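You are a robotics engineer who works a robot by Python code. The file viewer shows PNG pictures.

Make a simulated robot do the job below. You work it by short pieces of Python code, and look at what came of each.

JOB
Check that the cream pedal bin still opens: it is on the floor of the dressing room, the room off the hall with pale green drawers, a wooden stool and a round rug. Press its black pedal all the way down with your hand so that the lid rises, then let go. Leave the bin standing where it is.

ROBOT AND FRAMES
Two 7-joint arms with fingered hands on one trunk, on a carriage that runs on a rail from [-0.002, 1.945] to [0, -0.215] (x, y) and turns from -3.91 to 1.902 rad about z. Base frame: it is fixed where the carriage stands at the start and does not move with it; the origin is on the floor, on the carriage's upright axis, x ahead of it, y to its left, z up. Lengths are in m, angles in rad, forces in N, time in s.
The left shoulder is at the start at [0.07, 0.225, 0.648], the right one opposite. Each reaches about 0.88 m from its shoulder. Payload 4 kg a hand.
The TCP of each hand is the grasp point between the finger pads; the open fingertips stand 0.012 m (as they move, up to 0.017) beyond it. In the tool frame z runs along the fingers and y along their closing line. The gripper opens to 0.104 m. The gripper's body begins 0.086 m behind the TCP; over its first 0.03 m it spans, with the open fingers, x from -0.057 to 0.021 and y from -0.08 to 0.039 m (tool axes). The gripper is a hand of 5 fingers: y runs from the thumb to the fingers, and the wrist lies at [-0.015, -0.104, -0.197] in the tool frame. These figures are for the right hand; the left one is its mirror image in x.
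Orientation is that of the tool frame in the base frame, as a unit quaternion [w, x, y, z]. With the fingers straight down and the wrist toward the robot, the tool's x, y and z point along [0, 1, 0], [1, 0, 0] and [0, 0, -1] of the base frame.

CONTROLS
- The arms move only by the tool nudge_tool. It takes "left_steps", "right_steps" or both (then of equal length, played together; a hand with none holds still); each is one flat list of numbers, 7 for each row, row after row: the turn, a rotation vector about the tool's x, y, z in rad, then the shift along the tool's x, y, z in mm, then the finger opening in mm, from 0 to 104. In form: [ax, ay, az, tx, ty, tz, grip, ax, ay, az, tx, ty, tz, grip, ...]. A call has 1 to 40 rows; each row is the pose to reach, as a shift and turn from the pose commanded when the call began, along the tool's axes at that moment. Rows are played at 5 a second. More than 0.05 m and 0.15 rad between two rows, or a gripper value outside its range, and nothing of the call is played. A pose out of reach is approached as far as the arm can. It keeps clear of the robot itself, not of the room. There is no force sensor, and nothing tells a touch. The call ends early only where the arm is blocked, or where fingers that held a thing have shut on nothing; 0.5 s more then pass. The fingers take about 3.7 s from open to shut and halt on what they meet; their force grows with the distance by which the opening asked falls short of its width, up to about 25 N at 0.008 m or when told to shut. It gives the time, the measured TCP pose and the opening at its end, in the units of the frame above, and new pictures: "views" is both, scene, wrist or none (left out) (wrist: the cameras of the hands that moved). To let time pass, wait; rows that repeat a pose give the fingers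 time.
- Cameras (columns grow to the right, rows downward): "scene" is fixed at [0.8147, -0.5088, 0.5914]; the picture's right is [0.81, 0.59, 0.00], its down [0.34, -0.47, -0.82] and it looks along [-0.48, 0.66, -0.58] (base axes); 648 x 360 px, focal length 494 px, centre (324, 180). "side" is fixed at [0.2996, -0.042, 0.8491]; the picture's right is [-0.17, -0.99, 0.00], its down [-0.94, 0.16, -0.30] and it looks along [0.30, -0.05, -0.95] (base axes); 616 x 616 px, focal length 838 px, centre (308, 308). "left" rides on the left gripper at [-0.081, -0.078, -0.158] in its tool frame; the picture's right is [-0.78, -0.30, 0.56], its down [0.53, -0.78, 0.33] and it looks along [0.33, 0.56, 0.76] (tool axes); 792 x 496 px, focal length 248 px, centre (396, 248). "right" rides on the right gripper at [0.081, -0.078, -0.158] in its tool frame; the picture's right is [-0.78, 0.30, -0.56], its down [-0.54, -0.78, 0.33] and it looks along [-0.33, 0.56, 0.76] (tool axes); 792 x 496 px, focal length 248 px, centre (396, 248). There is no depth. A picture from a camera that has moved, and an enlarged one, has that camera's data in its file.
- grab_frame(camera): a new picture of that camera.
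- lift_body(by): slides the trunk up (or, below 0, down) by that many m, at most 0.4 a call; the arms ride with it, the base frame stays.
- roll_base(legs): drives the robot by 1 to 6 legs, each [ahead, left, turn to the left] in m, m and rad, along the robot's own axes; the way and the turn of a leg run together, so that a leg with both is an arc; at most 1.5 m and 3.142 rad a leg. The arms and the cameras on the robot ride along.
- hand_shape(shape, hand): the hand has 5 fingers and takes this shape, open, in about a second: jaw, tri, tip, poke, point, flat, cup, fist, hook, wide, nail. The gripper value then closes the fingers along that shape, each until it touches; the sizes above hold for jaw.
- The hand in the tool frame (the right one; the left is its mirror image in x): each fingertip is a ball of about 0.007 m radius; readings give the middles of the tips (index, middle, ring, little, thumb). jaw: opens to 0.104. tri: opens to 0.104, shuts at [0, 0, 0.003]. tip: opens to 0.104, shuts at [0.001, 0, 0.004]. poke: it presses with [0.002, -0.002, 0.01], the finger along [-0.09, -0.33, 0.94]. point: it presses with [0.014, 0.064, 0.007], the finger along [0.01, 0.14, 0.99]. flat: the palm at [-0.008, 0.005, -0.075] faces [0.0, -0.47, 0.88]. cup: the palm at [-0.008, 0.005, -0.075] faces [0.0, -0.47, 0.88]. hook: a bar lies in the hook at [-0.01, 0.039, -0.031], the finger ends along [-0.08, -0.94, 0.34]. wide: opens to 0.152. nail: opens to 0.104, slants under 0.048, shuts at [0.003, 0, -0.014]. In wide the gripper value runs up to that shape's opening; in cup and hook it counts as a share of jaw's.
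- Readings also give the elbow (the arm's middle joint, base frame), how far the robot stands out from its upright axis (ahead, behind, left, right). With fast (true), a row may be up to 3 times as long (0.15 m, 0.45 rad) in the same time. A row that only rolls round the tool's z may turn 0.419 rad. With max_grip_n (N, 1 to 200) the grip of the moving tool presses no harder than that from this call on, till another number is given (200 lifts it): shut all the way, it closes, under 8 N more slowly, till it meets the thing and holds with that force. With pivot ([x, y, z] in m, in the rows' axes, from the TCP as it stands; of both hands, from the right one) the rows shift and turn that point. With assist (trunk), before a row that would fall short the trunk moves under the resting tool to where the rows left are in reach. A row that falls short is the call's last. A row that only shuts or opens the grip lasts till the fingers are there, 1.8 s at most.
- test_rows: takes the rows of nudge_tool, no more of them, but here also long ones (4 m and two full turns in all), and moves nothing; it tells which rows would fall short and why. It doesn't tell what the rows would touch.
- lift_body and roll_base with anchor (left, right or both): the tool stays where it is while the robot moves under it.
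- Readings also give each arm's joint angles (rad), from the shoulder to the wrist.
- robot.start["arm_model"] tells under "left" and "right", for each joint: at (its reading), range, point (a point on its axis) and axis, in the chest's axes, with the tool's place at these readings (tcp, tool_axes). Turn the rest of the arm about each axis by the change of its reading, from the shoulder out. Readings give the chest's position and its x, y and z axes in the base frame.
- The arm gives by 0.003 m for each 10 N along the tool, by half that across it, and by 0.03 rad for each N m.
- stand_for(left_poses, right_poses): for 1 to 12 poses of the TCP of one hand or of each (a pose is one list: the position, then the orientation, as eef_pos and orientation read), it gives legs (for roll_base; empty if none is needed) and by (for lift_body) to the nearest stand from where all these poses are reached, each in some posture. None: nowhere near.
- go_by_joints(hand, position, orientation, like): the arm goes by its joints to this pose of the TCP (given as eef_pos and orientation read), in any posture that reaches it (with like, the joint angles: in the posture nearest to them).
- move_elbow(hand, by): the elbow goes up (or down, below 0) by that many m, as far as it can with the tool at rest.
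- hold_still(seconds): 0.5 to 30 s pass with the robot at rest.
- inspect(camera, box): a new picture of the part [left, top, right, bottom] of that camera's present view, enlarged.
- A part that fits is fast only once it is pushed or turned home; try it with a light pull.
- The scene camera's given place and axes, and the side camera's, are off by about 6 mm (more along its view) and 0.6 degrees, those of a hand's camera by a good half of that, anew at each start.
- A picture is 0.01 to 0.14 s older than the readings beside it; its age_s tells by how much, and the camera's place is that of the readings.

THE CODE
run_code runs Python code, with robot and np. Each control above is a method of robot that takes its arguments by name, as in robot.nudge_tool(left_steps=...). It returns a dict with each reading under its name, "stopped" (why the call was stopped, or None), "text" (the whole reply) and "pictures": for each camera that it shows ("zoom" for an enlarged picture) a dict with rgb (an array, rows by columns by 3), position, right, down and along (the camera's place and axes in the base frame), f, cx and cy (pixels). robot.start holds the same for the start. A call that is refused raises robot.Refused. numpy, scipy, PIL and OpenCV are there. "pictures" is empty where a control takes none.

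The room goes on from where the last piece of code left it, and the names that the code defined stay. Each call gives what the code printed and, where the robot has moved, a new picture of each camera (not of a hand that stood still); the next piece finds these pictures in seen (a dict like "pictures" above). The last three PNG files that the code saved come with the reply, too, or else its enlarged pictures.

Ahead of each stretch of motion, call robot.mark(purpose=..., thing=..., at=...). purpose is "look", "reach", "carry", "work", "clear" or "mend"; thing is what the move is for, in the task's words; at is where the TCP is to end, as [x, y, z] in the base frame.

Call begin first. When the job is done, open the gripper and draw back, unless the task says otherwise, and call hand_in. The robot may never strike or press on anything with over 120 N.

Request:
begin()

```text
The code runs in /workdir/runs/start0.
time: 0.0
left_eef_pos: [0.3658, 0.1104, 0.2776]
left_orientation: [0.0, 0.707, 0.707, 0.0]
left_finger_gap: 0.1039
left_shape: jaw
left_fingertips: [[-0.0051, 0.0577, 0.0032], [0.0113, 0.0594, 0.0039], [0.0283, 0.06, -0.0003], [0.0437, 0.0572, -0.0187], [-0.0008, -0.0592, 0.0019]]
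left_joint angles: [-0.244, 0.042, -0.435, 2.398, -0.309, -1.55, 0.321]
left_elbow: [0.0058, 0.2316, 0.3142]
right_eef_pos: [0.5255, -0.2556, 0.3007]
right_orientation: [0.0, 0.708, 0.707, 0.0]
right_finger_gap: 0.1039
right_shape: jaw
right_fingertips: [[0.0057, 0.058, 0.0025], [-0.0106, 0.0591, 0.0041], [-0.0283, 0.0587, 0.0001], [-0.0431, 0.057, -0.0184], [-0.0003, -0.059, 0.0014]]
right_joint angles: [0.201, 0.391, -0.129, 2.025, 0.29, -1.511, 0.278]
right_elbow: [0.1522, -0.3527, 0.3421]
trunk travel left (down, up): [-0.143, 0.797]
robot x, y, heading: [0.0021, -0.0001, -0.002]
stands out: [0.601, 0.228, 2.165, 0.435]
chest position: [0.0007, -0.0001, 0.6486]
chest axes: [[1.0, 0.0, 0.0], [0.0, 1.0, 0.0], [0.0, 0.0, 1.0]]
at 0 s; pictures: scene, right, left, side
```

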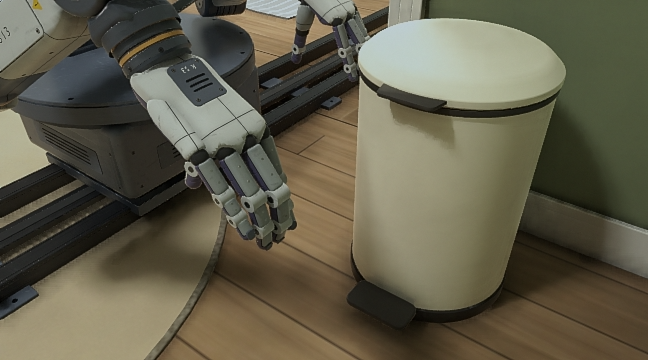

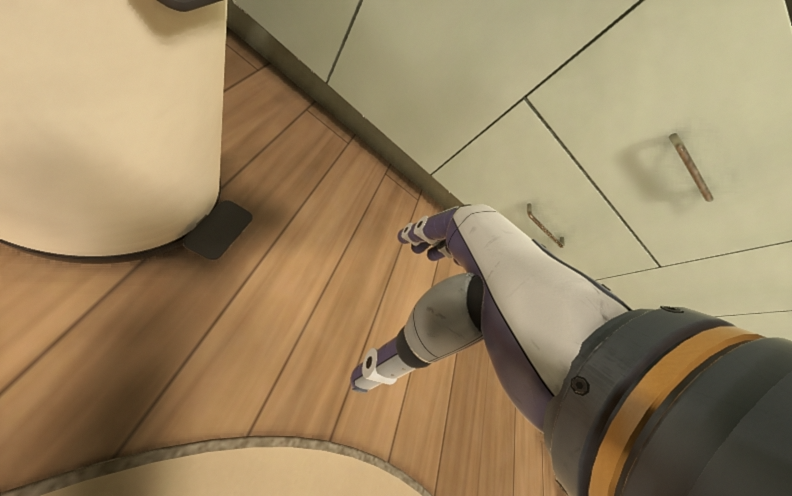

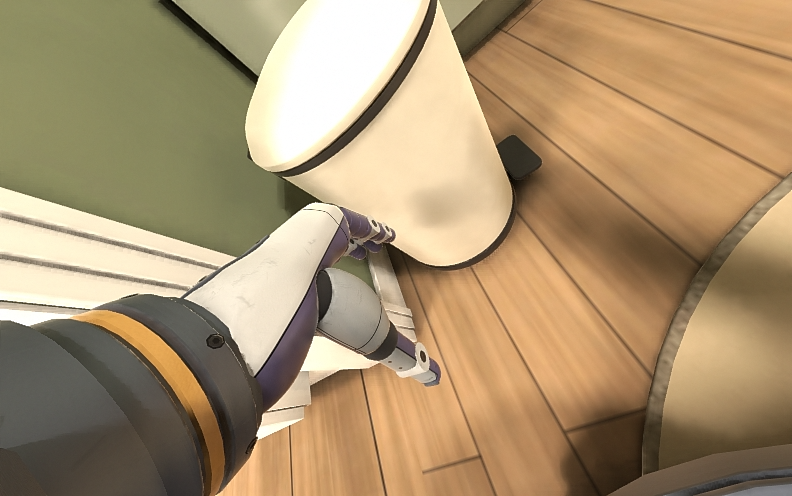

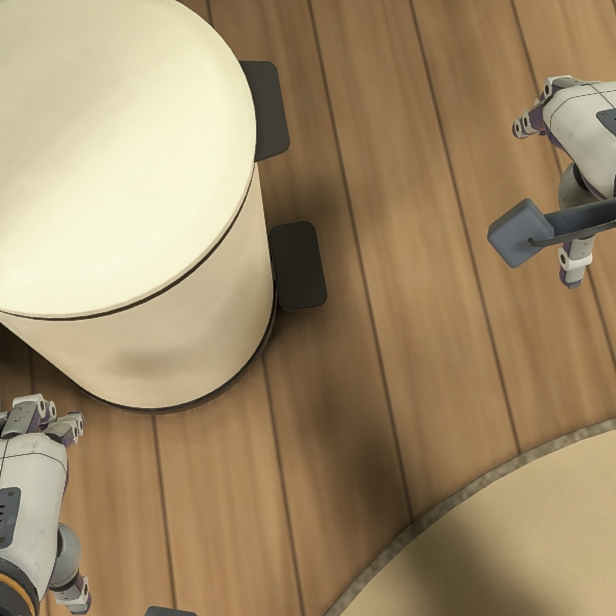

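```python
s=robot.start
print(s.keys())
print(s['arm_model'])
for k,p in s['pictures'].items():
    print(k,{a:b for a,b in p.items() if a!='rgb'})
from PIL import Image
Z={}
for cam,box in [('scene',[330,255,450,345]),('side',[240,205,360,325]),('right',[160,180,280,280])]:
    r=robot.inspect(camera=cam,box=box)
    p=r['pictures']['zoom']; Z[cam]=p
    print(cam,p['rgb'].shape,{a:b for a,b in p.items() if a!='rgb'})
    Image.fromarray(p['rgb']).save(f'z_{cam}.png')
```

```text
dict_keys(['stopped', 'text', 'time', 'left_eef_pos', 'left_orientation', 'left_finger_gap', 'left_shape', 'left_fingertips', 'left_joint angles', 'left_elbow', 'right_eef_pos', 'right_orientation', 'right_finger_gap', 'right_shape', 'right_fingertips', 'right_joint angles', 'right_elbow', 'trunk travel left (down, up)', 'robot x, y, heading', 'stands out', 'chest position', 'chest axes', 'pictures', 'arm_model'])
{'left': {'at': [-0.24417, 0.04189, -0.43459, 2.39878, -0.30823, -1.54968, 0.32097], 'range': [[-1.15192, 2.96706], [-0.40143, 2.56563], [-2.56563, 2.56563], [0.03491, 2.51327], [-2.86234, 2.86234], [-2.00713, 2.00713], [-3.00197, 3.00197]], 'point': [[0.07, 0.155, 0.0], [0.07, 0.225, 0.0], [0.0454, 0.2293, -0.0989], [0.0054, 0.2308, -0.3344], [0.0939, 0.1929, -0.2942], [0.2615, 0.1243, -0.1736], [0.2946, 0.1243, -0.2175]], 'axis': [[0.0, -1.0, 0.0], [0.9703, 0.0, -0.2418], [0.2416, -0.0419, 0.9695], [-0.4177, -0.9062, 0.0649], [-0.7704, 0.3154, -0.5541], [-0.2519, -0.9489, -0.1899], [-0.6019, 0.0, 0.7986]], 'slides': [False, False, False, False, False, False, False], 'tcp': [0.366, 0.1093, -0.3709], 'tool_axes': [[-0.0001, 1.0, 0.0], [1.0, 0.0001, 0.0001], [0.0001, 0.0, -1.0]]}, 'right': {'at': [0.20054, 0.39078, -0.12985, 2.02406, 0.28972, -1.51215, 0.27821], 'range': [[-1.15192, 2.96706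], [-0.40143, 2.56563], [-2.56563, 2.56563], [0.03491, 2.51327], [-2.86234, 2.86234], [-2.00713, 2.00713], [-3.00197, 3.00197]], 'point': [[0.07, -0.155, 0.0], [0.07, -0.225, 0.0], [0.0888, -0.2639, -0.0924], [0.1522, -0.3521, -0.3051], [0.2463, -0.3298, -0.2657], [0.4207, -0.2701, -0.1502], [0.4538, -0.2701, -0.1941]], 'axis': [[0.0, -1.0, 0.0], [-0.98, 0.0, -0.1992], [0.1841, -0.381, -0.9061], [0.0516, -0.9168, 0.396], [0.8018, 0.2744, 0.5308], [0.2195, -0.9615, 0.1654], [0.6018, 0.0, -0.7986]], 'slides': [False, False, False, False, False, False, False], 'tcp': [0.5252, -0.2551, -0.3475], 'tool_axes': [[-0.0003, 1.0, -0.0002], [1.0, 0.0003, 0.0], [0.0, -0.0002, -1.0]]}}
scene {'position': array([ 0.8147, -0.5088,  0.5914]), 'right': array([0.808 , 0.5892, 0.    ]), 'down': array([ 0.34  , -0.4663, -0.8167]), 'along': array([-0.4812,  0.6599, -0.5771]), 'f': 494.5, 'cx': 324.0, 'cy': 180.0, 'age_s': 0.11}
right {'position': array([ 0.4469, -0.1743,  0.4594]), 'right': array([ 0.2968, -0.7756,  0.557 ]), 'down': array([-0.776 , -0.5359, -0.3326]), 'along': array([ 0.5565, -0.3335, -0.761 ]), 'f': 247.5, 'cx': 396.0, 'cy': 248.0, 'age_s': 0.027}
left {'position': array([0.2873, 0.0282, 0.437 ]), 'right': array([-0.2971, -0.7758, -0.5566]), 'down': array([-0.7763,  0.5357, -0.3322]), 'along': array([ 0.5559,  0.3333, -0.7615]), 'f': 247.5, 'cx': 396.0, 'cy': 248.0, 'age_s': 0.029}
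side {'position': array([ 0.2996, -0.042 ,  0.8491]), 'right': array([-0.1655, -0.9862,  0.    ]), 'down': array([-0.9402,  0.1577, -0.302 ]), 'along': array([ 0.2979, -0.05  , -0.9533]), 'f': 837.9, 'cx': 308.0, 'cy': 308.0, 'age_s': 0.092}
scene (360, 648, 3) {'position': array([ 0.8147, -0.5088,  0.5914]), 'right': array([0.808 , 0.5892, 0.    ]), 'down': array([ 0.34  , -0.4663, -0.8167]), 'along': array([-0.4812,  0.6599, -0.5771]), 'f': 1978.2, 'cx': 60.0, 'cy': -300.0, 'age_s': 0.11}
side (616, 616, 3) {'position': array([ 0.2996, -0.042 ,  0.8491]), 'right': array([-0.1655, -0.9862,  0.    ]), 'down': array([-0.9402,  0.1577, -0.302 ]), 'along': array([ 0.2979, -0.05  , -0.9533]), 'f': 4301.3, 'cx': 349.1, 'cy': 528.7, 'age_s': 0.092}
right (496, 792, 3) {'position': array([ 0.4469, -0.1743,  0.4594]), 'right': array([ 0.2968, -0.7756,  0.557 ]), 'down': array([-0.776 , -0.5359, -0.3326]), 'along': array([ 0.5565, -0.3335, -0.761 ]), 'f': 1227.8, 'cx': 1269.0, 'cy': 337.3, 'age_s': 0.027}
at 0 s; pictures: z_scene.png, z_side.png, z_right.png
```

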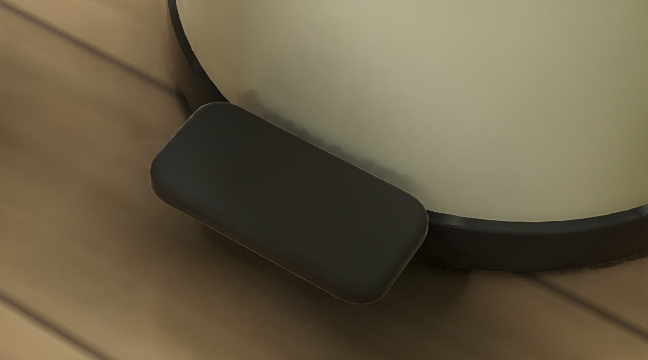

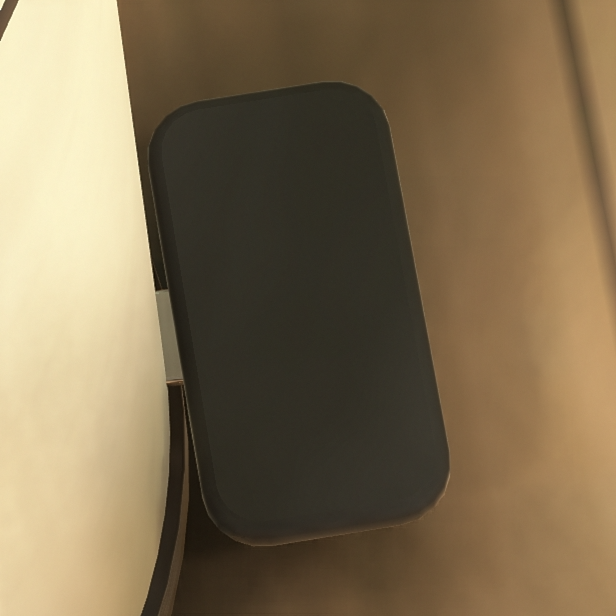

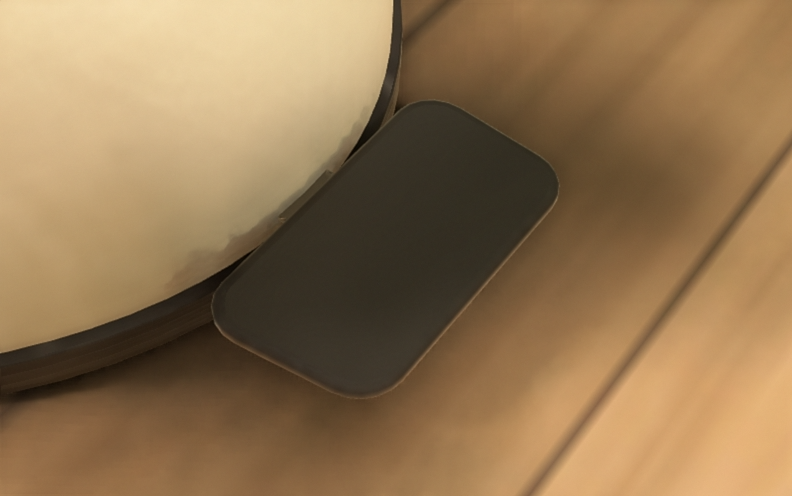

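```python
def ray(p,u,v):
    d=np.array(p['along'])+np.array(p['right'])*(u-p['cx'])/p['f']+np.array(p['down'])*(v-p['cy'])/p['f']
    return np.array(p['position']),d/np.linalg.norm(d)
def tri(obs):
    A=np.zeros((3,3));b=np.zeros(3)
    rs=[ray(*o) for o in obs]
    for o,d in rs:
        M=np.eye(3)-np.outer(d,d);A+=M;b+=M@o
    x=np.linalg.solve(A,b)
    return x.round(4),[round(float(np.linalg.norm(np.cross(x-o,d))),4) for o,d in rs]
def atz(p,u,v,z):
    o,d=ray(p,u,v);return (o+d*(z-o[2])/d[2]).round(4)
def proj(p,X):
    d=np.array(X)-p['position'];z=d@p['along']
    return np.stack([p['cx']+p['f']*(d@p['right'])/z,p['cy']+p['f']*(d@p['down'])/z],-1)
P=s['pictures']
print('pedal',tri([(Z['scene'],290,198),(Z['side'],301,309),(Z['right'],387,245),(P['left'],519,157)]))
print('pedal',tri([(Z['scene'],290,198),(Z['side'],301,309)]))
for z in (0.03,0.04,0.05):
    print(z)
    print(' side',[atz(Z['side'],u,v,z) for u,v in [(147,112),(380,74),(458,510),(215,552)]])
    print(' scene',[atz(Z['scene'],u,v,z) for u,v in [(443,201),(373,311),(136,180),(210,92)]])
    print(' right',[atz(Z['right'],u,v,z) for u,v in [(420,86),(577,170),(368,413),(197,320)]])
print('tab',tri([(P['scene'],437,110),(P['side'],275,60)]),tri([(P['scene'],375,94),(P['side'],291,150)]))
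for cam,box in [('scene',[340,10,580,150]),('side',[200,30,340,170]),('left',[470,110,570,200])]:
    r=robot.inspect(camera=cam,box=box)
    p=r['pictures']['zoom']; Z[cam+'2']=p
    Image.fromarray(p['rgb']).save(f'z_{cam}.png')
```

```text
pedal (array([ 0.5979, -0.0791,  0.0357]), [0.0046, 0.0048, 0.0034, 0.006])
pedal (array([ 0.6011, -0.081 ,  0.041 ]), [0.0023, 0.0023])
0.03
 side [array([ 0.6513, -0.0588,  0.03  ]), array([ 0.6517, -0.1076,  0.03  ]), array([ 0.5558, -0.1071,  0.03  ]), array([ 0.5552, -0.0578,  0.03  ])]
 scene [array([ 0.6438, -0.0391,  0.03  ]), array([ 0.6466, -0.0965,  0.03  ]), array([ 0.5485, -0.0965,  0.03  ]), array([ 0.5468, -0.0437,  0.03  ])]
 right [array([ 0.6501, -0.0498,  0.03  ]), array([ 0.6533, -0.1006,  0.03  ]), array([ 0.5518, -0.1012,  0.03  ]), array([ 0.5534, -0.0529,  0.03  ])]
0.04
 side [array([ 0.647 , -0.0586,  0.04  ]), array([ 0.6474, -0.1068,  0.04  ]), array([ 0.5527, -0.1063,  0.04  ]), array([ 0.5521, -0.0576,  0.04  ])]
 scene [array([ 0.6468, -0.0475,  0.04  ]), array([ 0.6496, -0.1038,  0.04  ]), array([ 0.5532, -0.1038,  0.04  ]), array([ 0.5516, -0.052 ,  0.04  ])]
 right [array([ 0.6453, -0.0527,  0.04  ]), array([ 0.6485, -0.1023,  0.04  ]), array([ 0.5494, -0.1029,  0.04  ]), array([ 0.551 , -0.0558,  0.04  ])]
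0.05
 side [array([ 0.6427, -0.0584,  0.05  ]), array([ 0.6431, -0.106 ,  0.05  ]), array([ 0.5496, -0.1055,  0.05  ]), array([ 0.5489, -0.0574,  0.05  ])]
 scene [array([ 0.6499, -0.0558,  0.05  ]), array([ 0.6526, -0.1112,  0.05  ]), array([ 0.5579, -0.1112,  0.05  ]), array([ 0.5564, -0.0603,  0.05  ])]
 right [array([ 0.6406, -0.0556,  0.05  ]), array([ 0.6437, -0.1041,  0.05  ]), array([ 0.5469, -0.1046,  0.05  ]), array([ 0.5485, -0.0586,  0.05  ])]
tab (array([ 0.6367, -0.0732,  0.355 ]), [0.0038, 0.0038]) (array([ 0.5652, -0.074 ,  0.3544]), [0.0016, 0.0016])
at 0 s; pictures: z_scene.png, z_side.png, z_left.png
```

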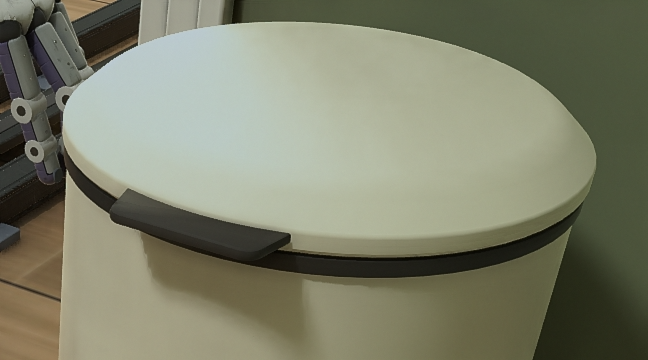

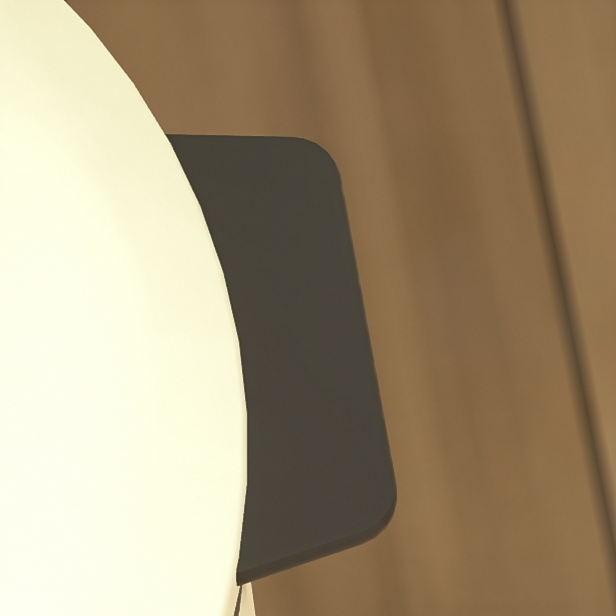

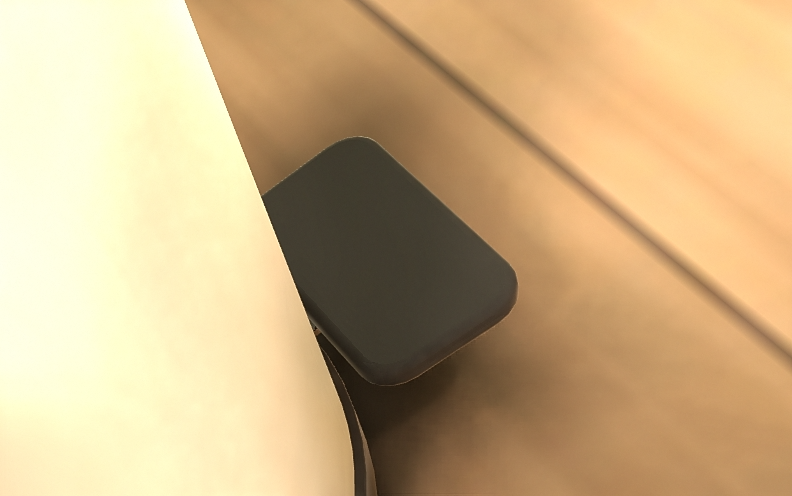

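```python
from scipy.spatial.transform import Rotation as Ro, Slerp
import cv2
def circ(pts):
    pts=np.array(pts)[:,:2];A=np.c_[2*pts,np.ones(len(pts))];c=np.linalg.lstsq(A,(pts**2).sum(1),rcond=None)[0]
    return c[:2].round(4),np.sqrt(c[2]+c[:2]@c[:2]).round(4)
print('lid',circ([atz(P['side'],u,v,0.355) for u,v in [(180,0),(238,60),(256,130),(240,200),(200,258),(130,303),(60,316),(0,310)]]))
print('base',circ([atz(P['scene'],u,v,0.0) for u,v in [(352,272),(420,320),(450,323),(480,312),(501,292)]]+[atz(P['side'],u,v,0.0) for u,v in [(150,415),(200,406),(245,375),(272,330)]]))
def q2R(q): return Ro.from_quat([q[1],q[2],q[3],q[0]])
def R2q(R): q=R.as_quat(); return [float(q[3]),*map(float,q[:3])]
R0=q2R(s['right_orientation']);p0=np.array(s['right_eef_pos'])
Rd=Ro.from_matrix(np.array([[0,1,0],[1,0,0],[0,0,-1.]]).T)
def ori(yaw,tilt): return Ro.from_euler('z',yaw,degrees=True)*Rd*Ro.from_euler('x',-tilt,degrees=True)
TIP=np.array([0.002,-0.002,0.01])
def rows(pc,Rc,poses,g):
    out=[]
    for p,R in poses:
        out+= list((Rc.inv()*R).as_rotvec())+list(Rc.inv().apply(np.array(p)-pc)*1000)+[g]
    return [float(x) for x in out]
for yaw,tilt in [(45,10),(45,19),(55,19),(60,10),(70,19)]:
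    R=ori(yaw,tilt)
    a=np.array([0.598,-0.088,0.07])-R.apply(TIP);b=a-[0,0,0.065]
    print(yaw,tilt,'finger',R.apply([-0.09,-0.33,0.94]).round(2),'cam',(b+R.apply([0.081,-0.078,-0.158])).round(3),'wrist',(b+R.apply([-0.015,-0.104,-0.197])).round(3))
    print('  ',robot.test_rows(right_steps=rows(p0,R0,[(a,R),(b,R)],104))['text'])
    print('  ',robot.stand_for(right_poses=[list(map(float,a))+R2q(R),list(map(float,b))+R2q(R)])['text'])
```

```text
lid (array([0.5995, 0.07  ]), np.float64(0.1263))
base (array([0.5993, 0.0714]), np.float64(0.1242))
45 10 finger [-0.05 -0.18 -0.98] cam [ 0.469 -0.106  0.157] wrist [ 0.514 -0.196  0.191]
   every row is in reach
right fingertips at the last pose, as now bent (base frame): [[0.635, -0.044, 0.023], [0.648, -0.055, 0.022], [0.66, -0.067, 0.026], [0.667, -0.082, 0.044], [0.558, -0.13, 0.003]]
   legs: [[0.0, 0.0, 0.262]]
by: -0.1
45 19 finger [ 0.06 -0.07 -1.  ] cam [ 0.453 -0.122  0.139] wrist [ 0.494 -0.216  0.168]
   every row is in reach
right fingertips at the last pose, as now bent (base frame): [[0.633, -0.046, 0.031], [0.646, -0.057, 0.031], [0.657, -0.07, 0.035], [0.662, -0.086, 0.052], [0.559, -0.129, -0.006]]
   legs: [[0.0, 0.0, 0.262]]
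by: -0.1
55 19 finger [ 0.07 -0.06 -1.  ] cam [ 0.461 -0.146  0.139] wrist [ 0.518 -0.232  0.168]
   every row is in reach
right fingertips at the last pose, as now bent (base frame): [[0.625, -0.041, 0.031], [0.64, -0.049, 0.031], [0.653, -0.06, 0.035], [0.661, -0.075, 0.052], [0.567, -0.135, -0.006]]
   legs: [[0.0, 0.0, 0.524]]
by: -0.1
60 10 finger [-0.   -0.19 -0.98] cam [ 0.478 -0.139  0.157] wrist [ 0.545 -0.215  0.191]
   every row is in reach
right fingertips at the last pose, as now bent (base frame): [[0.623, -0.035, 0.023], [0.638, -0.043, 0.022], [0.652, -0.052, 0.026], [0.663, -0.064, 0.044], [0.57, -0.138, 0.003]]
   legs: [[0.0, 0.0, 0.524]]
by: -0.1
70 19 finger [ 0.08 -0.04 -1.  ] cam [ 0.48  -0.18   0.139] wrist [ 0.558 -0.248  0.168]
   right hand would fall short: row 2 (row 2: the arm is stretched; short by 0.033 m and 0.0 rad; the last pose is in reach with the trunk moved by -0.05 m; with assist the robot looks for a place from which the rows are in reach)
right fingertips at the last pose, as now bent (base frame): [[0.612, -0.035, 0.031], [0.629, -0.04, 0.031], [0.644, -0.047, 0.035], [0.656, -0.059, 0.052], [0.58, -0.141, -0.006]]
   legs: [[0.0, 0.0, 0.524]]
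by: -0.1
at 0 s; pictures: scene, side
```

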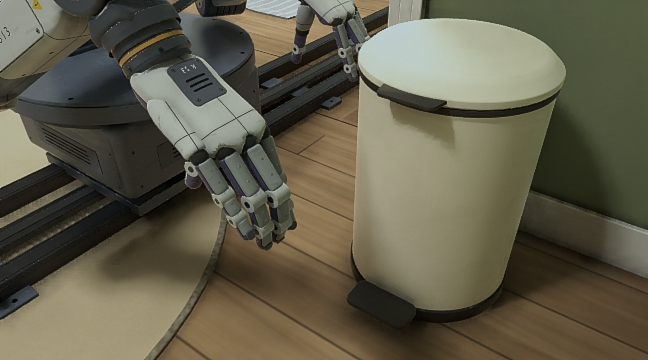

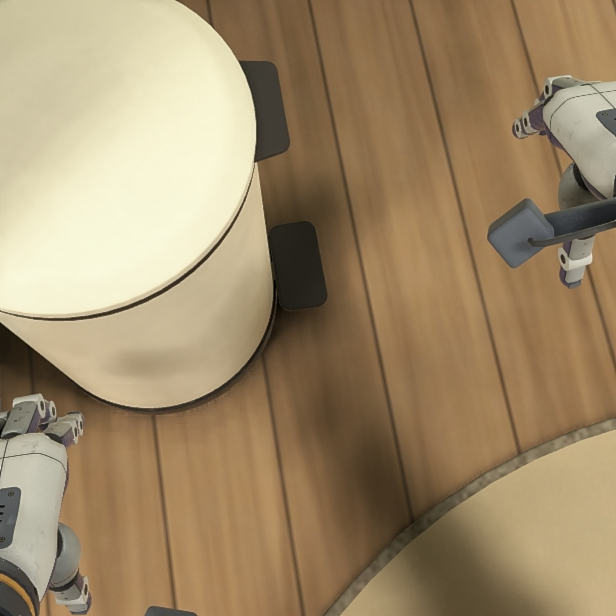

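```python
C=np.array([0.5995,0.070])
def ori2(yaw,tilt,lean): return Ro.from_euler('x',lean,degrees=True)*ori(yaw,tilt)
box=np.array([[x,y,z] for x in(-0.058,0.023) for y in(-0.055,0.041) for z in(-0.129,-0.04)])
for yaw,tilt,lean in [(35,17,10),(40,17,10),(45,15,10),(40,14,12),(45,19,6)]:
    R=ori2(yaw,tilt,lean)
    a=np.array([0.598,-0.088,0.07])-R.apply(TIP);b=a-[0,0,0.065]
    cam=b+R.apply([0.081,-0.078,-0.158]);w=b+R.apply([-0.015,-0.104,-0.197]);B=b+R.apply(box)
    print(yaw,tilt,lean,'finger',R.apply([-0.09,-0.33,0.94]).round(2),'cam clr',round(np.linalg.norm(cam[:2]-C)-0.124,3),'box clr',round(np.linalg.norm(B[:,:2]-C,axis=1).min()-0.124,3),'minz',B[:,2].min().round(3),'sw',np.linalg.norm(w-[0.07,-0.225,0.648]).round(3))
    print('  ',robot.test_rows(right_steps=rows(p0,R0,[(a,R),(b,R)],104))['text'].split('\n')[0])
```

```text
35 17 10 finger [ 0.02  0.08 -1.  ] cam clr 0.114 box clr 0.013 minz 0.022 sw 0.642
   every row is in reach
40 17 10 finger [ 0.03  0.08 -1.  ] cam clr 0.123 box clr 0.012 minz 0.022 sw 0.65
   every row is in reach
45 15 10 finger [ 0.01  0.06 -1.  ] cam clr 0.128 box clr 0.01 minz 0.024 sw 0.656
   every row is in reach
40 14 12 finger [-0.01  0.08 -1.  ] cam clr 0.121 box clr 0.012 minz 0.022 sw 0.651
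   every row is in reach
45 19 6 finger [ 0.06  0.04 -1.  ] cam clr 0.129 box clr 0.008 minz 0.026 sw 0.652
   every row is in reach
at 0 s; pictures: scene, side
```

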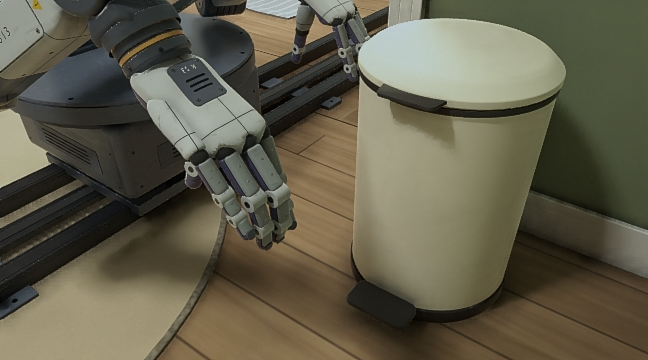

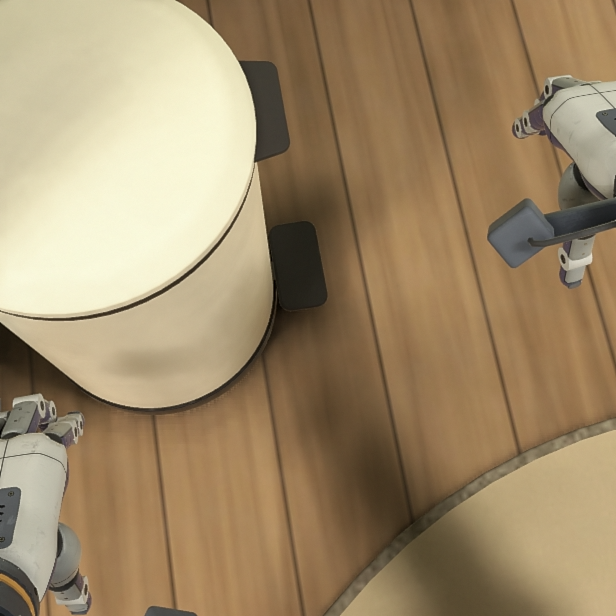

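```python
R1=ori2(35,17,10)
a=np.array([0.598,-0.088,0.065])-R1.apply(TIP)
sl=Slerp([0,1],Ro.concatenate([R0,R1]))
ctrl=a+np.array([-0.015,-0.04,0.12])
N=14;path=[]
for i in range(1,N+1):
    t=0.5-0.5*np.cos(np.pi*i/N)
    path.append(((1-t)**2*p0+2*t*(1-t)*ctrl+t*t*a,sl(t)))
clr=[(round(np.linalg.norm((p+R.apply([0.081,-0.078,-0.158]))[:2]-C)-0.126,3),round(np.linalg.norm((p+R.apply(box))[:,:2]-C,axis=1).min()-0.124,3)) for p,R in path]
print(np.min(clr,0))
assert np.min(clr,0)[0]>0.06 and np.min(clr,0)[1]>0.008
robot.mark(purpose='reach',thing='black pedal of the cream pedal bin',at=[float(x) for x in a])
r=robot.hand_shape(shape='poke',hand='right');print(r['text'])
pc=np.array(r['right_eef_pos']);Rc=q2R(r['right_orientation'])
r=robot.nudge_tool(right_steps=rows(pc,Rc,path,104));print(r['text'])
for cam,bx in [('scene',[310,235,470,345]),('left',[470,100,600,200])]:
    p=robot.inspect(camera=cam,box=bx)['pictures']['zoom']; Z[cam+'3']=p
    Image.fromarray(p['rgb']).save(f'z_{cam}.png')
```

```text
[0.109 0.013]
time: 1.6
left_eef_pos: [0.3658, 0.1104, 0.2776]
left_orientation: [0.0, 0.707, 0.707, 0.0]
left_finger_gap: 0.1039
left_shape: jaw
left_fingertips: [[-0.0051, 0.0577, 0.0032], [0.0113, 0.0594, 0.0039], [0.0283, 0.06, -0.0003], [0.0437, 0.0572, -0.0187], [-0.0008, -0.0592, 0.0019]]
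left_joint angles: [-0.244, 0.042, -0.435, 2.398, -0.309, -1.55, 0.321]
left_elbow: [0.0058, 0.2316, 0.3142]
right_eef_pos: [0.5254, -0.2556, 0.3008]
right_orientation: [0.0, 0.708, 0.707, 0.0]
right_finger_gap: 0.0
right_shape: poke
right_fingertips: [[0.0022, 0.006, 0.0061], [-0.0096, -0.0028, -0.0449], [-0.0252, -0.0068, -0.0528], [-0.0381, -0.009, -0.0555], [0.0113, 0.0015, -0.0373]]
right_joint angles: [0.201, 0.391, -0.129, 2.025, 0.29, -1.511, 0.279]
right_elbow: [0.1522, -0.3527, 0.3421]
trunk travel left (down, up): [-0.143, 0.797]
robot x, y, heading: [0.0021, -0.0001, -0.002]
stands out: [0.569, 0.228, 2.165, 0.435]
chest position: [0.0007, -0.0001, 0.6486]
chest axes: [[1.0, 0.0, 0.0], [0.0, 1.0, 0.0], [0.0, 0.0, 1.0]]
time: 4.8
left_eef_pos: [0.3658, 0.1104, 0.2776]
left_orientation: [0.0, 0.707, 0.707, 0.0]
left_finger_gap: 0.1039
left_shape: jaw
left_fingertips: [[-0.0051, 0.0577, 0.0032], [0.0113, 0.0594, 0.0039], [0.0283, 0.06, -0.0003], [0.0437, 0.0572, -0.0187], [-0.0008, -0.0592, 0.0019]]
left_joint angles: [-0.244, 0.042, -0.435, 2.398, -0.309, -1.55, 0.321]
left_elbow: [0.0058, 0.2316, 0.3142]
right_eef_pos: [0.597, -0.093, 0.0732]
right_orientation: [0.029, 0.461, 0.863, 0.207]
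right_finger_gap: 0.0
right_shape: poke
right_fingertips: [[0.0021, 0.0002, 0.0034], [-0.0087, -0.0031, -0.0481], [-0.0254, -0.0071, -0.0553], [-0.0378, -0.0094, -0.062], [0.0065, -0.0024, -0.0408]]
right_joint angles: [0.363, 0.293, -0.628, 1.007, 1.546, -0.346, -1.059]
right_elbow: [0.2044, -0.3118, 0.3468]
right joints allow a turn about the tool's z of: [0.0, -1.047]
trunk travel left (down, up): [-0.143, 0.797]
robot x, y, heading: [0.0021, -0.0001, -0.002]
stands out: [0.639, 0.228, 2.165, 0.435]
chest position: [0.0007, -0.0001, 0.6486]
chest axes: [[1.0, 0.0, 0.0], [0.0, 1.0, 0.0], [0.0, 0.0, 1.0]]
at 5 s; pictures: scene, right, side, z_scene.png, z_left.png
```

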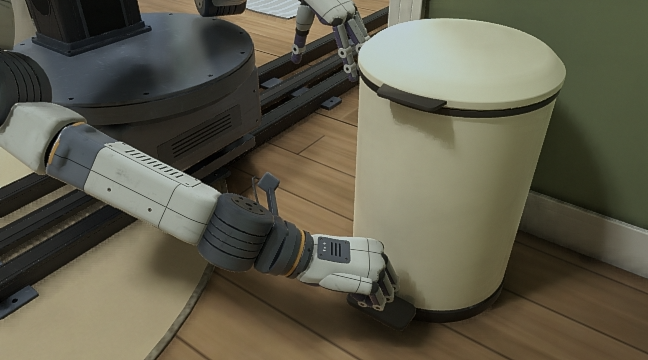

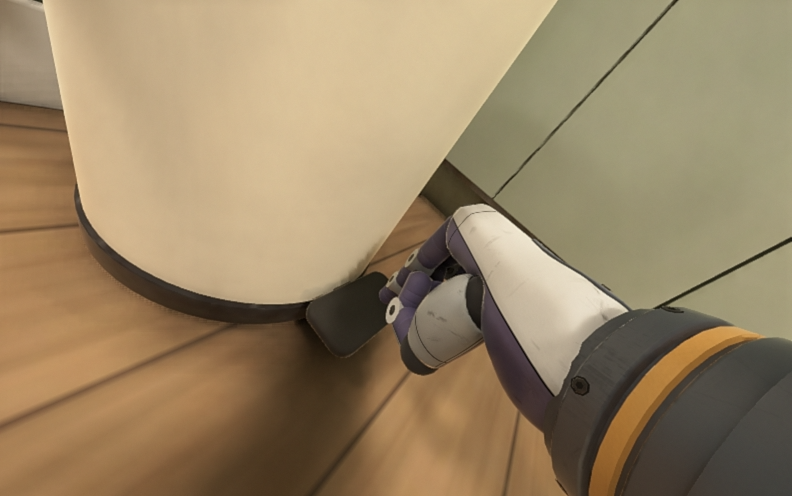

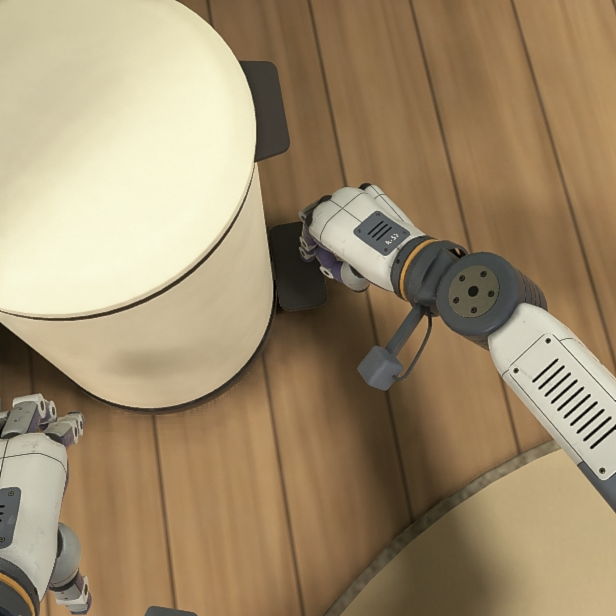

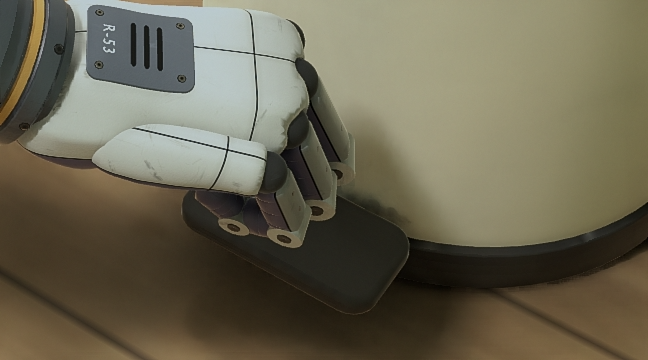

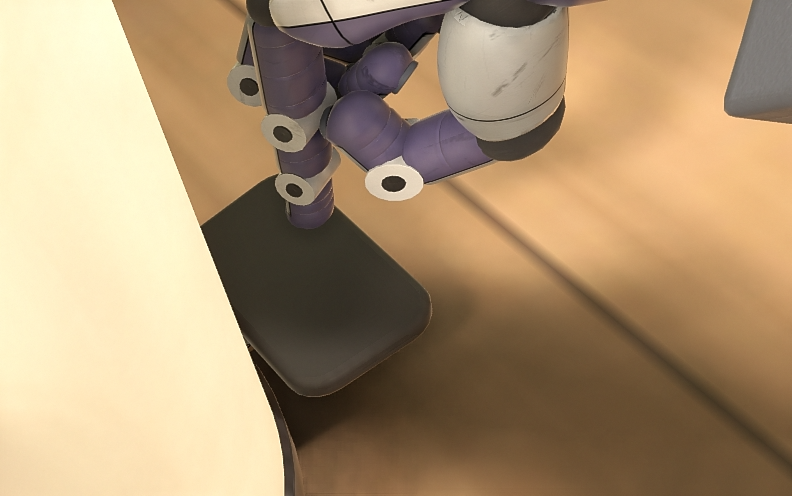

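```python
pc=np.array(r['right_eef_pos']);Rc=q2R(r['right_orientation'])
tipc=pc+Rc.apply(r['right_fingertips'][0]);print('tip centre',tipc)
for cam,bx in [('side',[240,205,360,325]),('right',[290,255,430,370]),('left',[470,100,600,200])]:
    p=robot.inspect(camera=cam,box=bx)['pictures']['zoom']; Z[cam+'4']=p
    im=p['rgb'].copy()
    for z,c in [(tipc[2],(255,0,0)),(0.04,(0,255,0)),(0.015,(0,128,255))]:
        u=proj(p,[tipc[0],tipc[1],z]);cv2.circle(im,tuple(int(x) for x in u),4,c,-1)
    q=proj(p,np.array([[0.551,-0.055,.04],[0.647,-0.055,.04],[0.647,-0.104,.04],[0.551,-0.104,.04]]))
    cv2.polylines(im,[q.astype(np.int32)],True,(255,255,0),1)
    Image.fromarray(im).save(f'z_{cam}.png')
```

```text
tip centre [ 0.59677011 -0.09008481  0.07046892]
at 5 s; pictures: z_side.png, z_right.png, z_left.png
```

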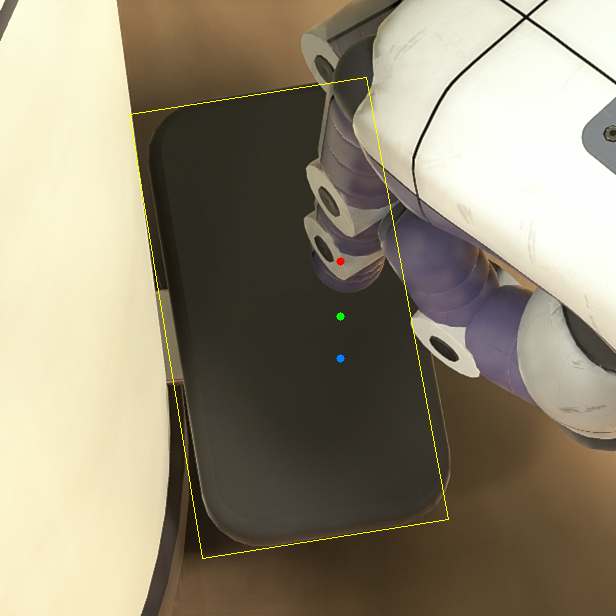

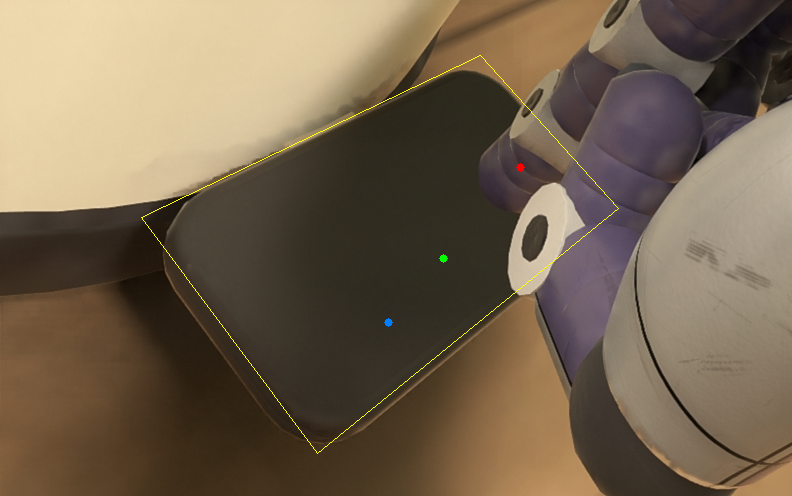

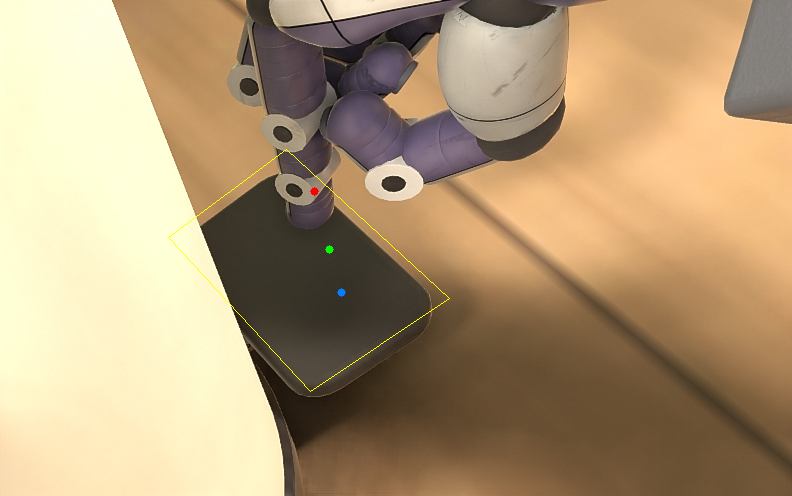

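```python
def look():
    for cam,bx in [('right',[290,235,450,370]),('left',[470,100,600,200]),('scene',[310,235,520,360])]:
        p=robot.inspect(camera=cam,box=bx)['pictures']['zoom']; Z[cam+'5']=p
        Image.fromarray(p['rgb']).save(f'z_{cam}.png')
def rep(r):
    for k in ['time','stopped','right_eef_pos','right_orientation','right_fingertips','right_joint angles','chest position']: print(k,r[k])
    print('tip centre',(np.array(r['right_eef_pos'])+q2R(r['right_orientation']).apply(r['right_fingertips'][0])).round(4))
dz=[0.008,0.016,0.021,0.025,0.028,0.031,0.034,0.037,0.040,0.043]
path=[(a+np.array([0.001,0.003,0])*min(1,d/0.02)-[0,0,d],R1) for d in dz]
robot.mark(purpose='work',thing='black pedal of the cream pedal bin',at=[float(x) for x in path[-1][0]])
r=robot.nudge_tool(right_steps=rows(a,R1,path,104));rep(r)
cmd=path[-1][0];print('cmd',cmd)
look()
```

```text
time 7.3
stopped None
right_eef_pos [0.601, -0.0888, 0.0381]
right_orientation [0.03, 0.459, 0.863, 0.211]
right_fingertips [[0.0029, -0.0008, 0.0035], [-0.0087, -0.0031, -0.0481], [-0.0254, -0.0071, -0.0553], [-0.0378, -0.0094, -0.062], [0.0064, -0.0047, -0.0408]]
right_joint angles [0.379, 0.159, -0.457, 0.77, 1.744, -0.426, -1.475]
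chest position [-0.0013, 0.0003, 0.6483]
tip centre [ 0.5996 -0.0857  0.035 ]
cmd [ 0.5993189  -0.0889467   0.03160843]
at 7 s; pictures: scene, right, side, z_right.png, z_left.png, z_scene.png
```

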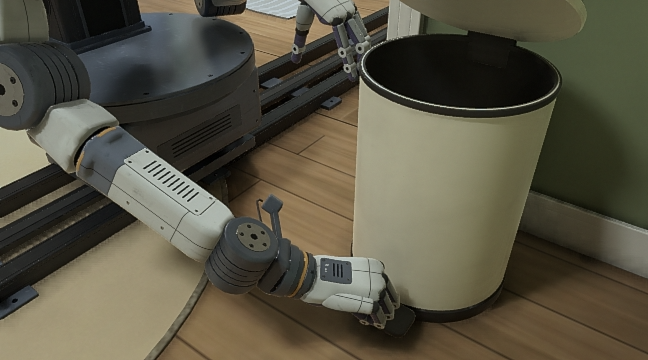

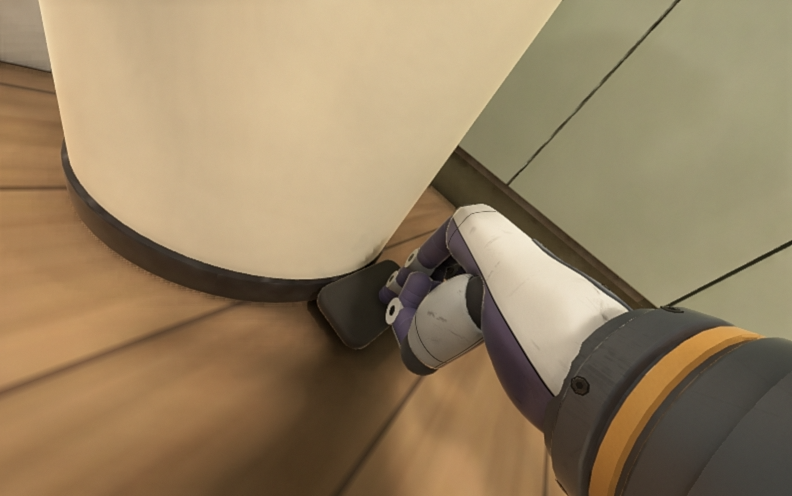

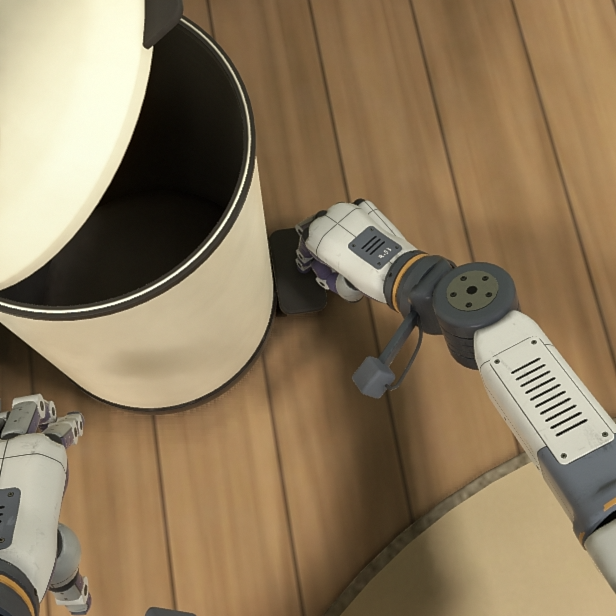

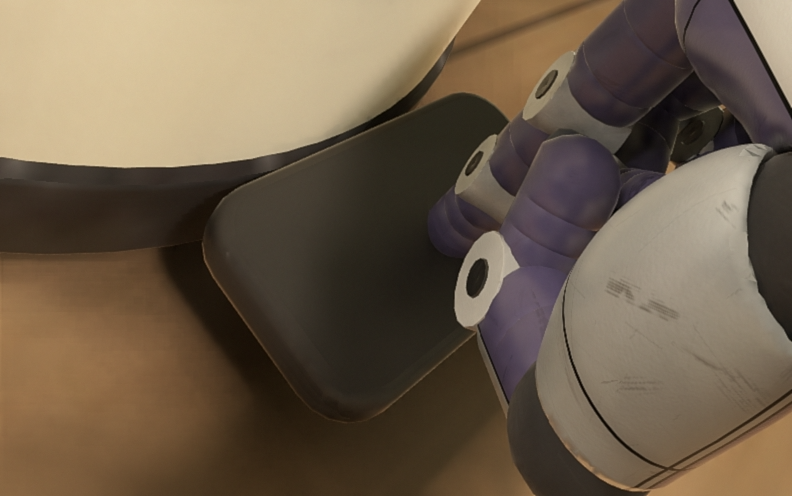

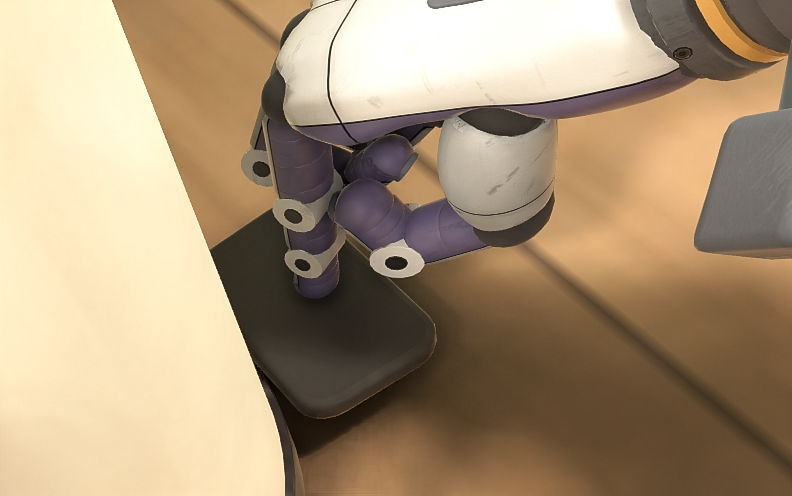

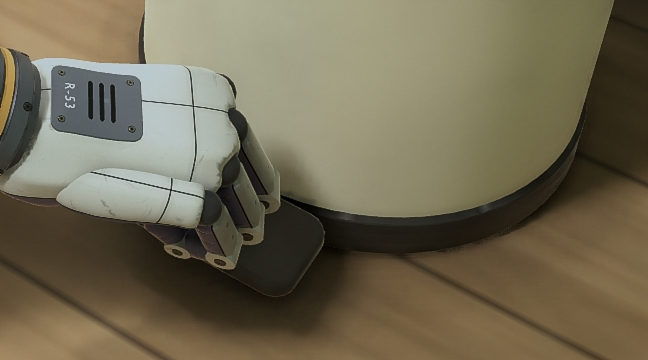

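```python
path=[(cmd-[0,0,d],R1) for d in [0.003,0.006,0.009,0.012,0.014,0.016]]
robot.mark(purpose='work',thing='black pedal of the cream pedal bin',at=[float(x) for x in path[-1][0]])
r=robot.nudge_tool(right_steps=rows(cmd,R1,path,104));rep(r)
cmd=path[-1][0];print('cmd',cmd)
look()
L1=robot.grab_frame(camera='left')['pictures']['left'];Image.fromarray(L1['rgb']).save('left_full.png')
```

```text
time 9.1
stopped None
right_eef_pos [0.6008, -0.0881, 0.0243]
right_orientation [0.029, 0.459, 0.863, 0.211]
right_fingertips [[0.002, 0.0021, 0.0044], [-0.0087, -0.0031, -0.0481], [-0.0254, -0.0071, -0.0553], [-0.0378, -0.0094, -0.062], [0.0061, -0.0027, -0.041]]
right_joint angles [0.41, 0.105, -0.372, 0.637, 1.812, -0.475, -1.651]
chest position [-0.0015, 0.0003, 0.6485]
tip centre [ 0.6024 -0.084   0.0214]
cmd [ 0.5993189  -0.0889467   0.01560843]
at 9 s; pictures: scene, right, side, z_left.png, z_scene.png, left_full.png
```

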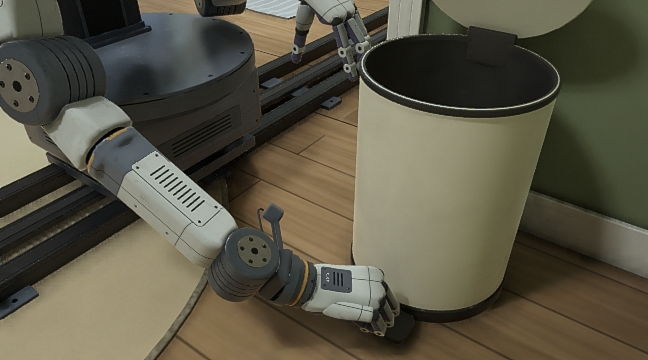

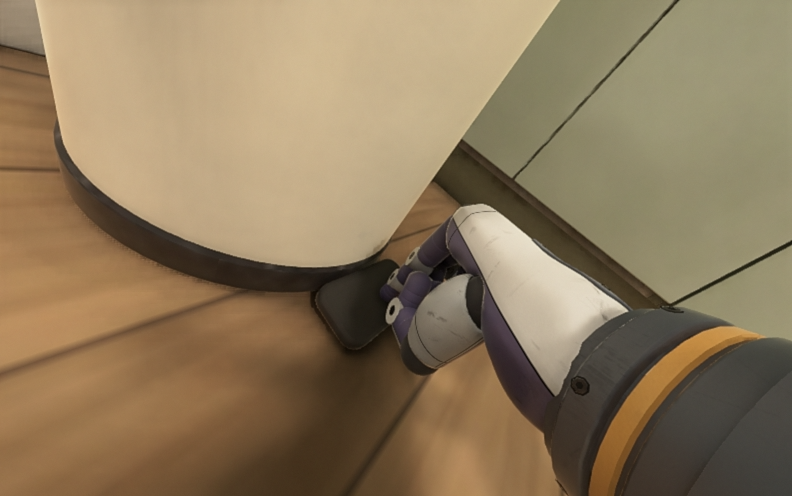

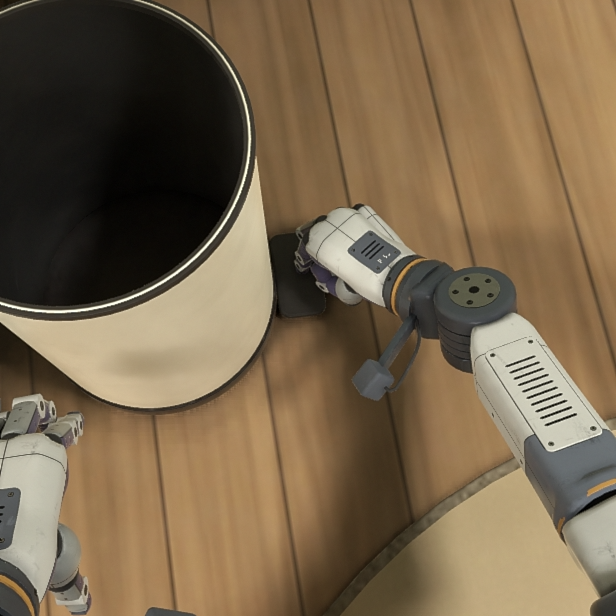

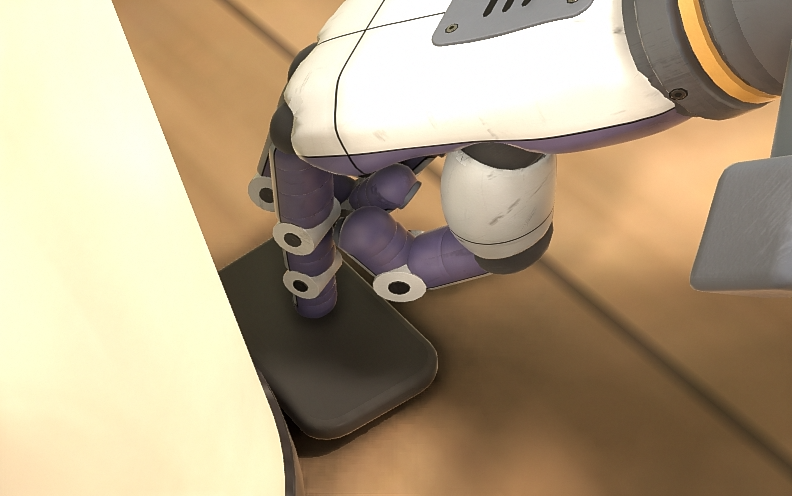

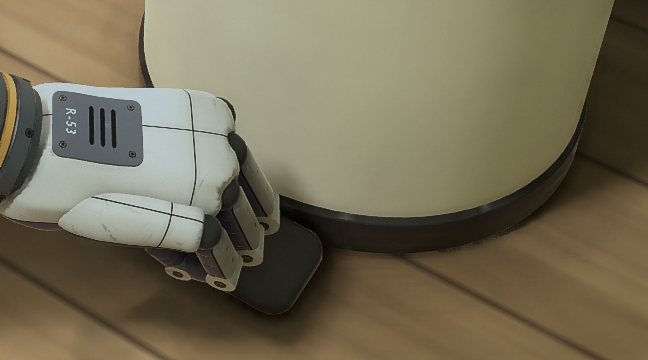

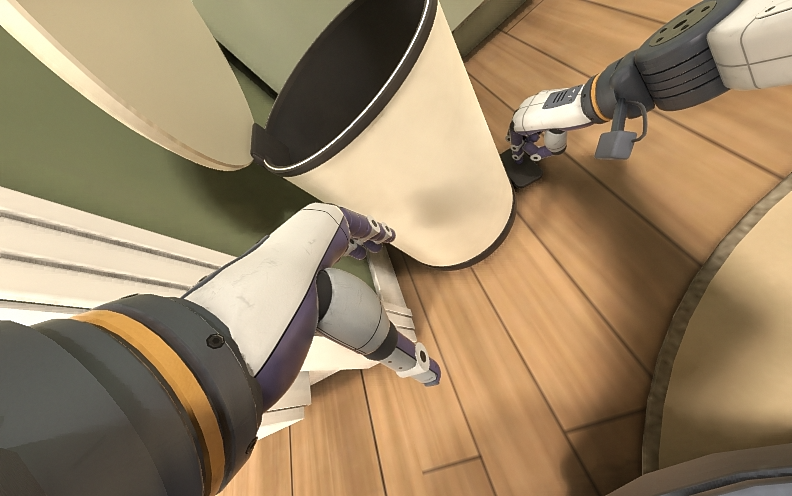

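```python
path=[(cmd-[0,0,d],R1) for d in [0.002,0.004,0.006]]
robot.mark(purpose='work',thing='black pedal of the cream pedal bin',at=[float(x) for x in path[-1][0]])
r=robot.nudge_tool(right_steps=rows(cmd,R1,path,104));rep(r)
cmd=path[-1][0];print('cmd',cmd)
look()
L2=robot.grab_frame(camera='left')['pictures']['left'];Image.fromarray(L2['rgb']).save('left_full.png')
```

```text
time 10.0
stopped None
right_eef_pos [0.6039, -0.0869, 0.0243]
right_orientation [0.032, 0.458, 0.861, 0.218]
right_fingertips [[0.0018, 0.0001, 0.0034], [-0.0087, -0.0031, -0.0481], [-0.0254, -0.0071, -0.0553], [-0.0378, -0.0094, -0.062], [0.0061, -0.0027, -0.041]]
right_joint angles [0.424, 0.089, -0.344, 0.6, 1.833, -0.492, -1.702]
chest position [-0.0027, 0.0004, 0.6488]
tip centre [ 0.6038 -0.0842  0.0215]
cmd [ 0.5993189  -0.0889467   0.00960843]
at 10 s; pictures: scene, right, side, z_left.png, z_scene.png, left_full.png
```

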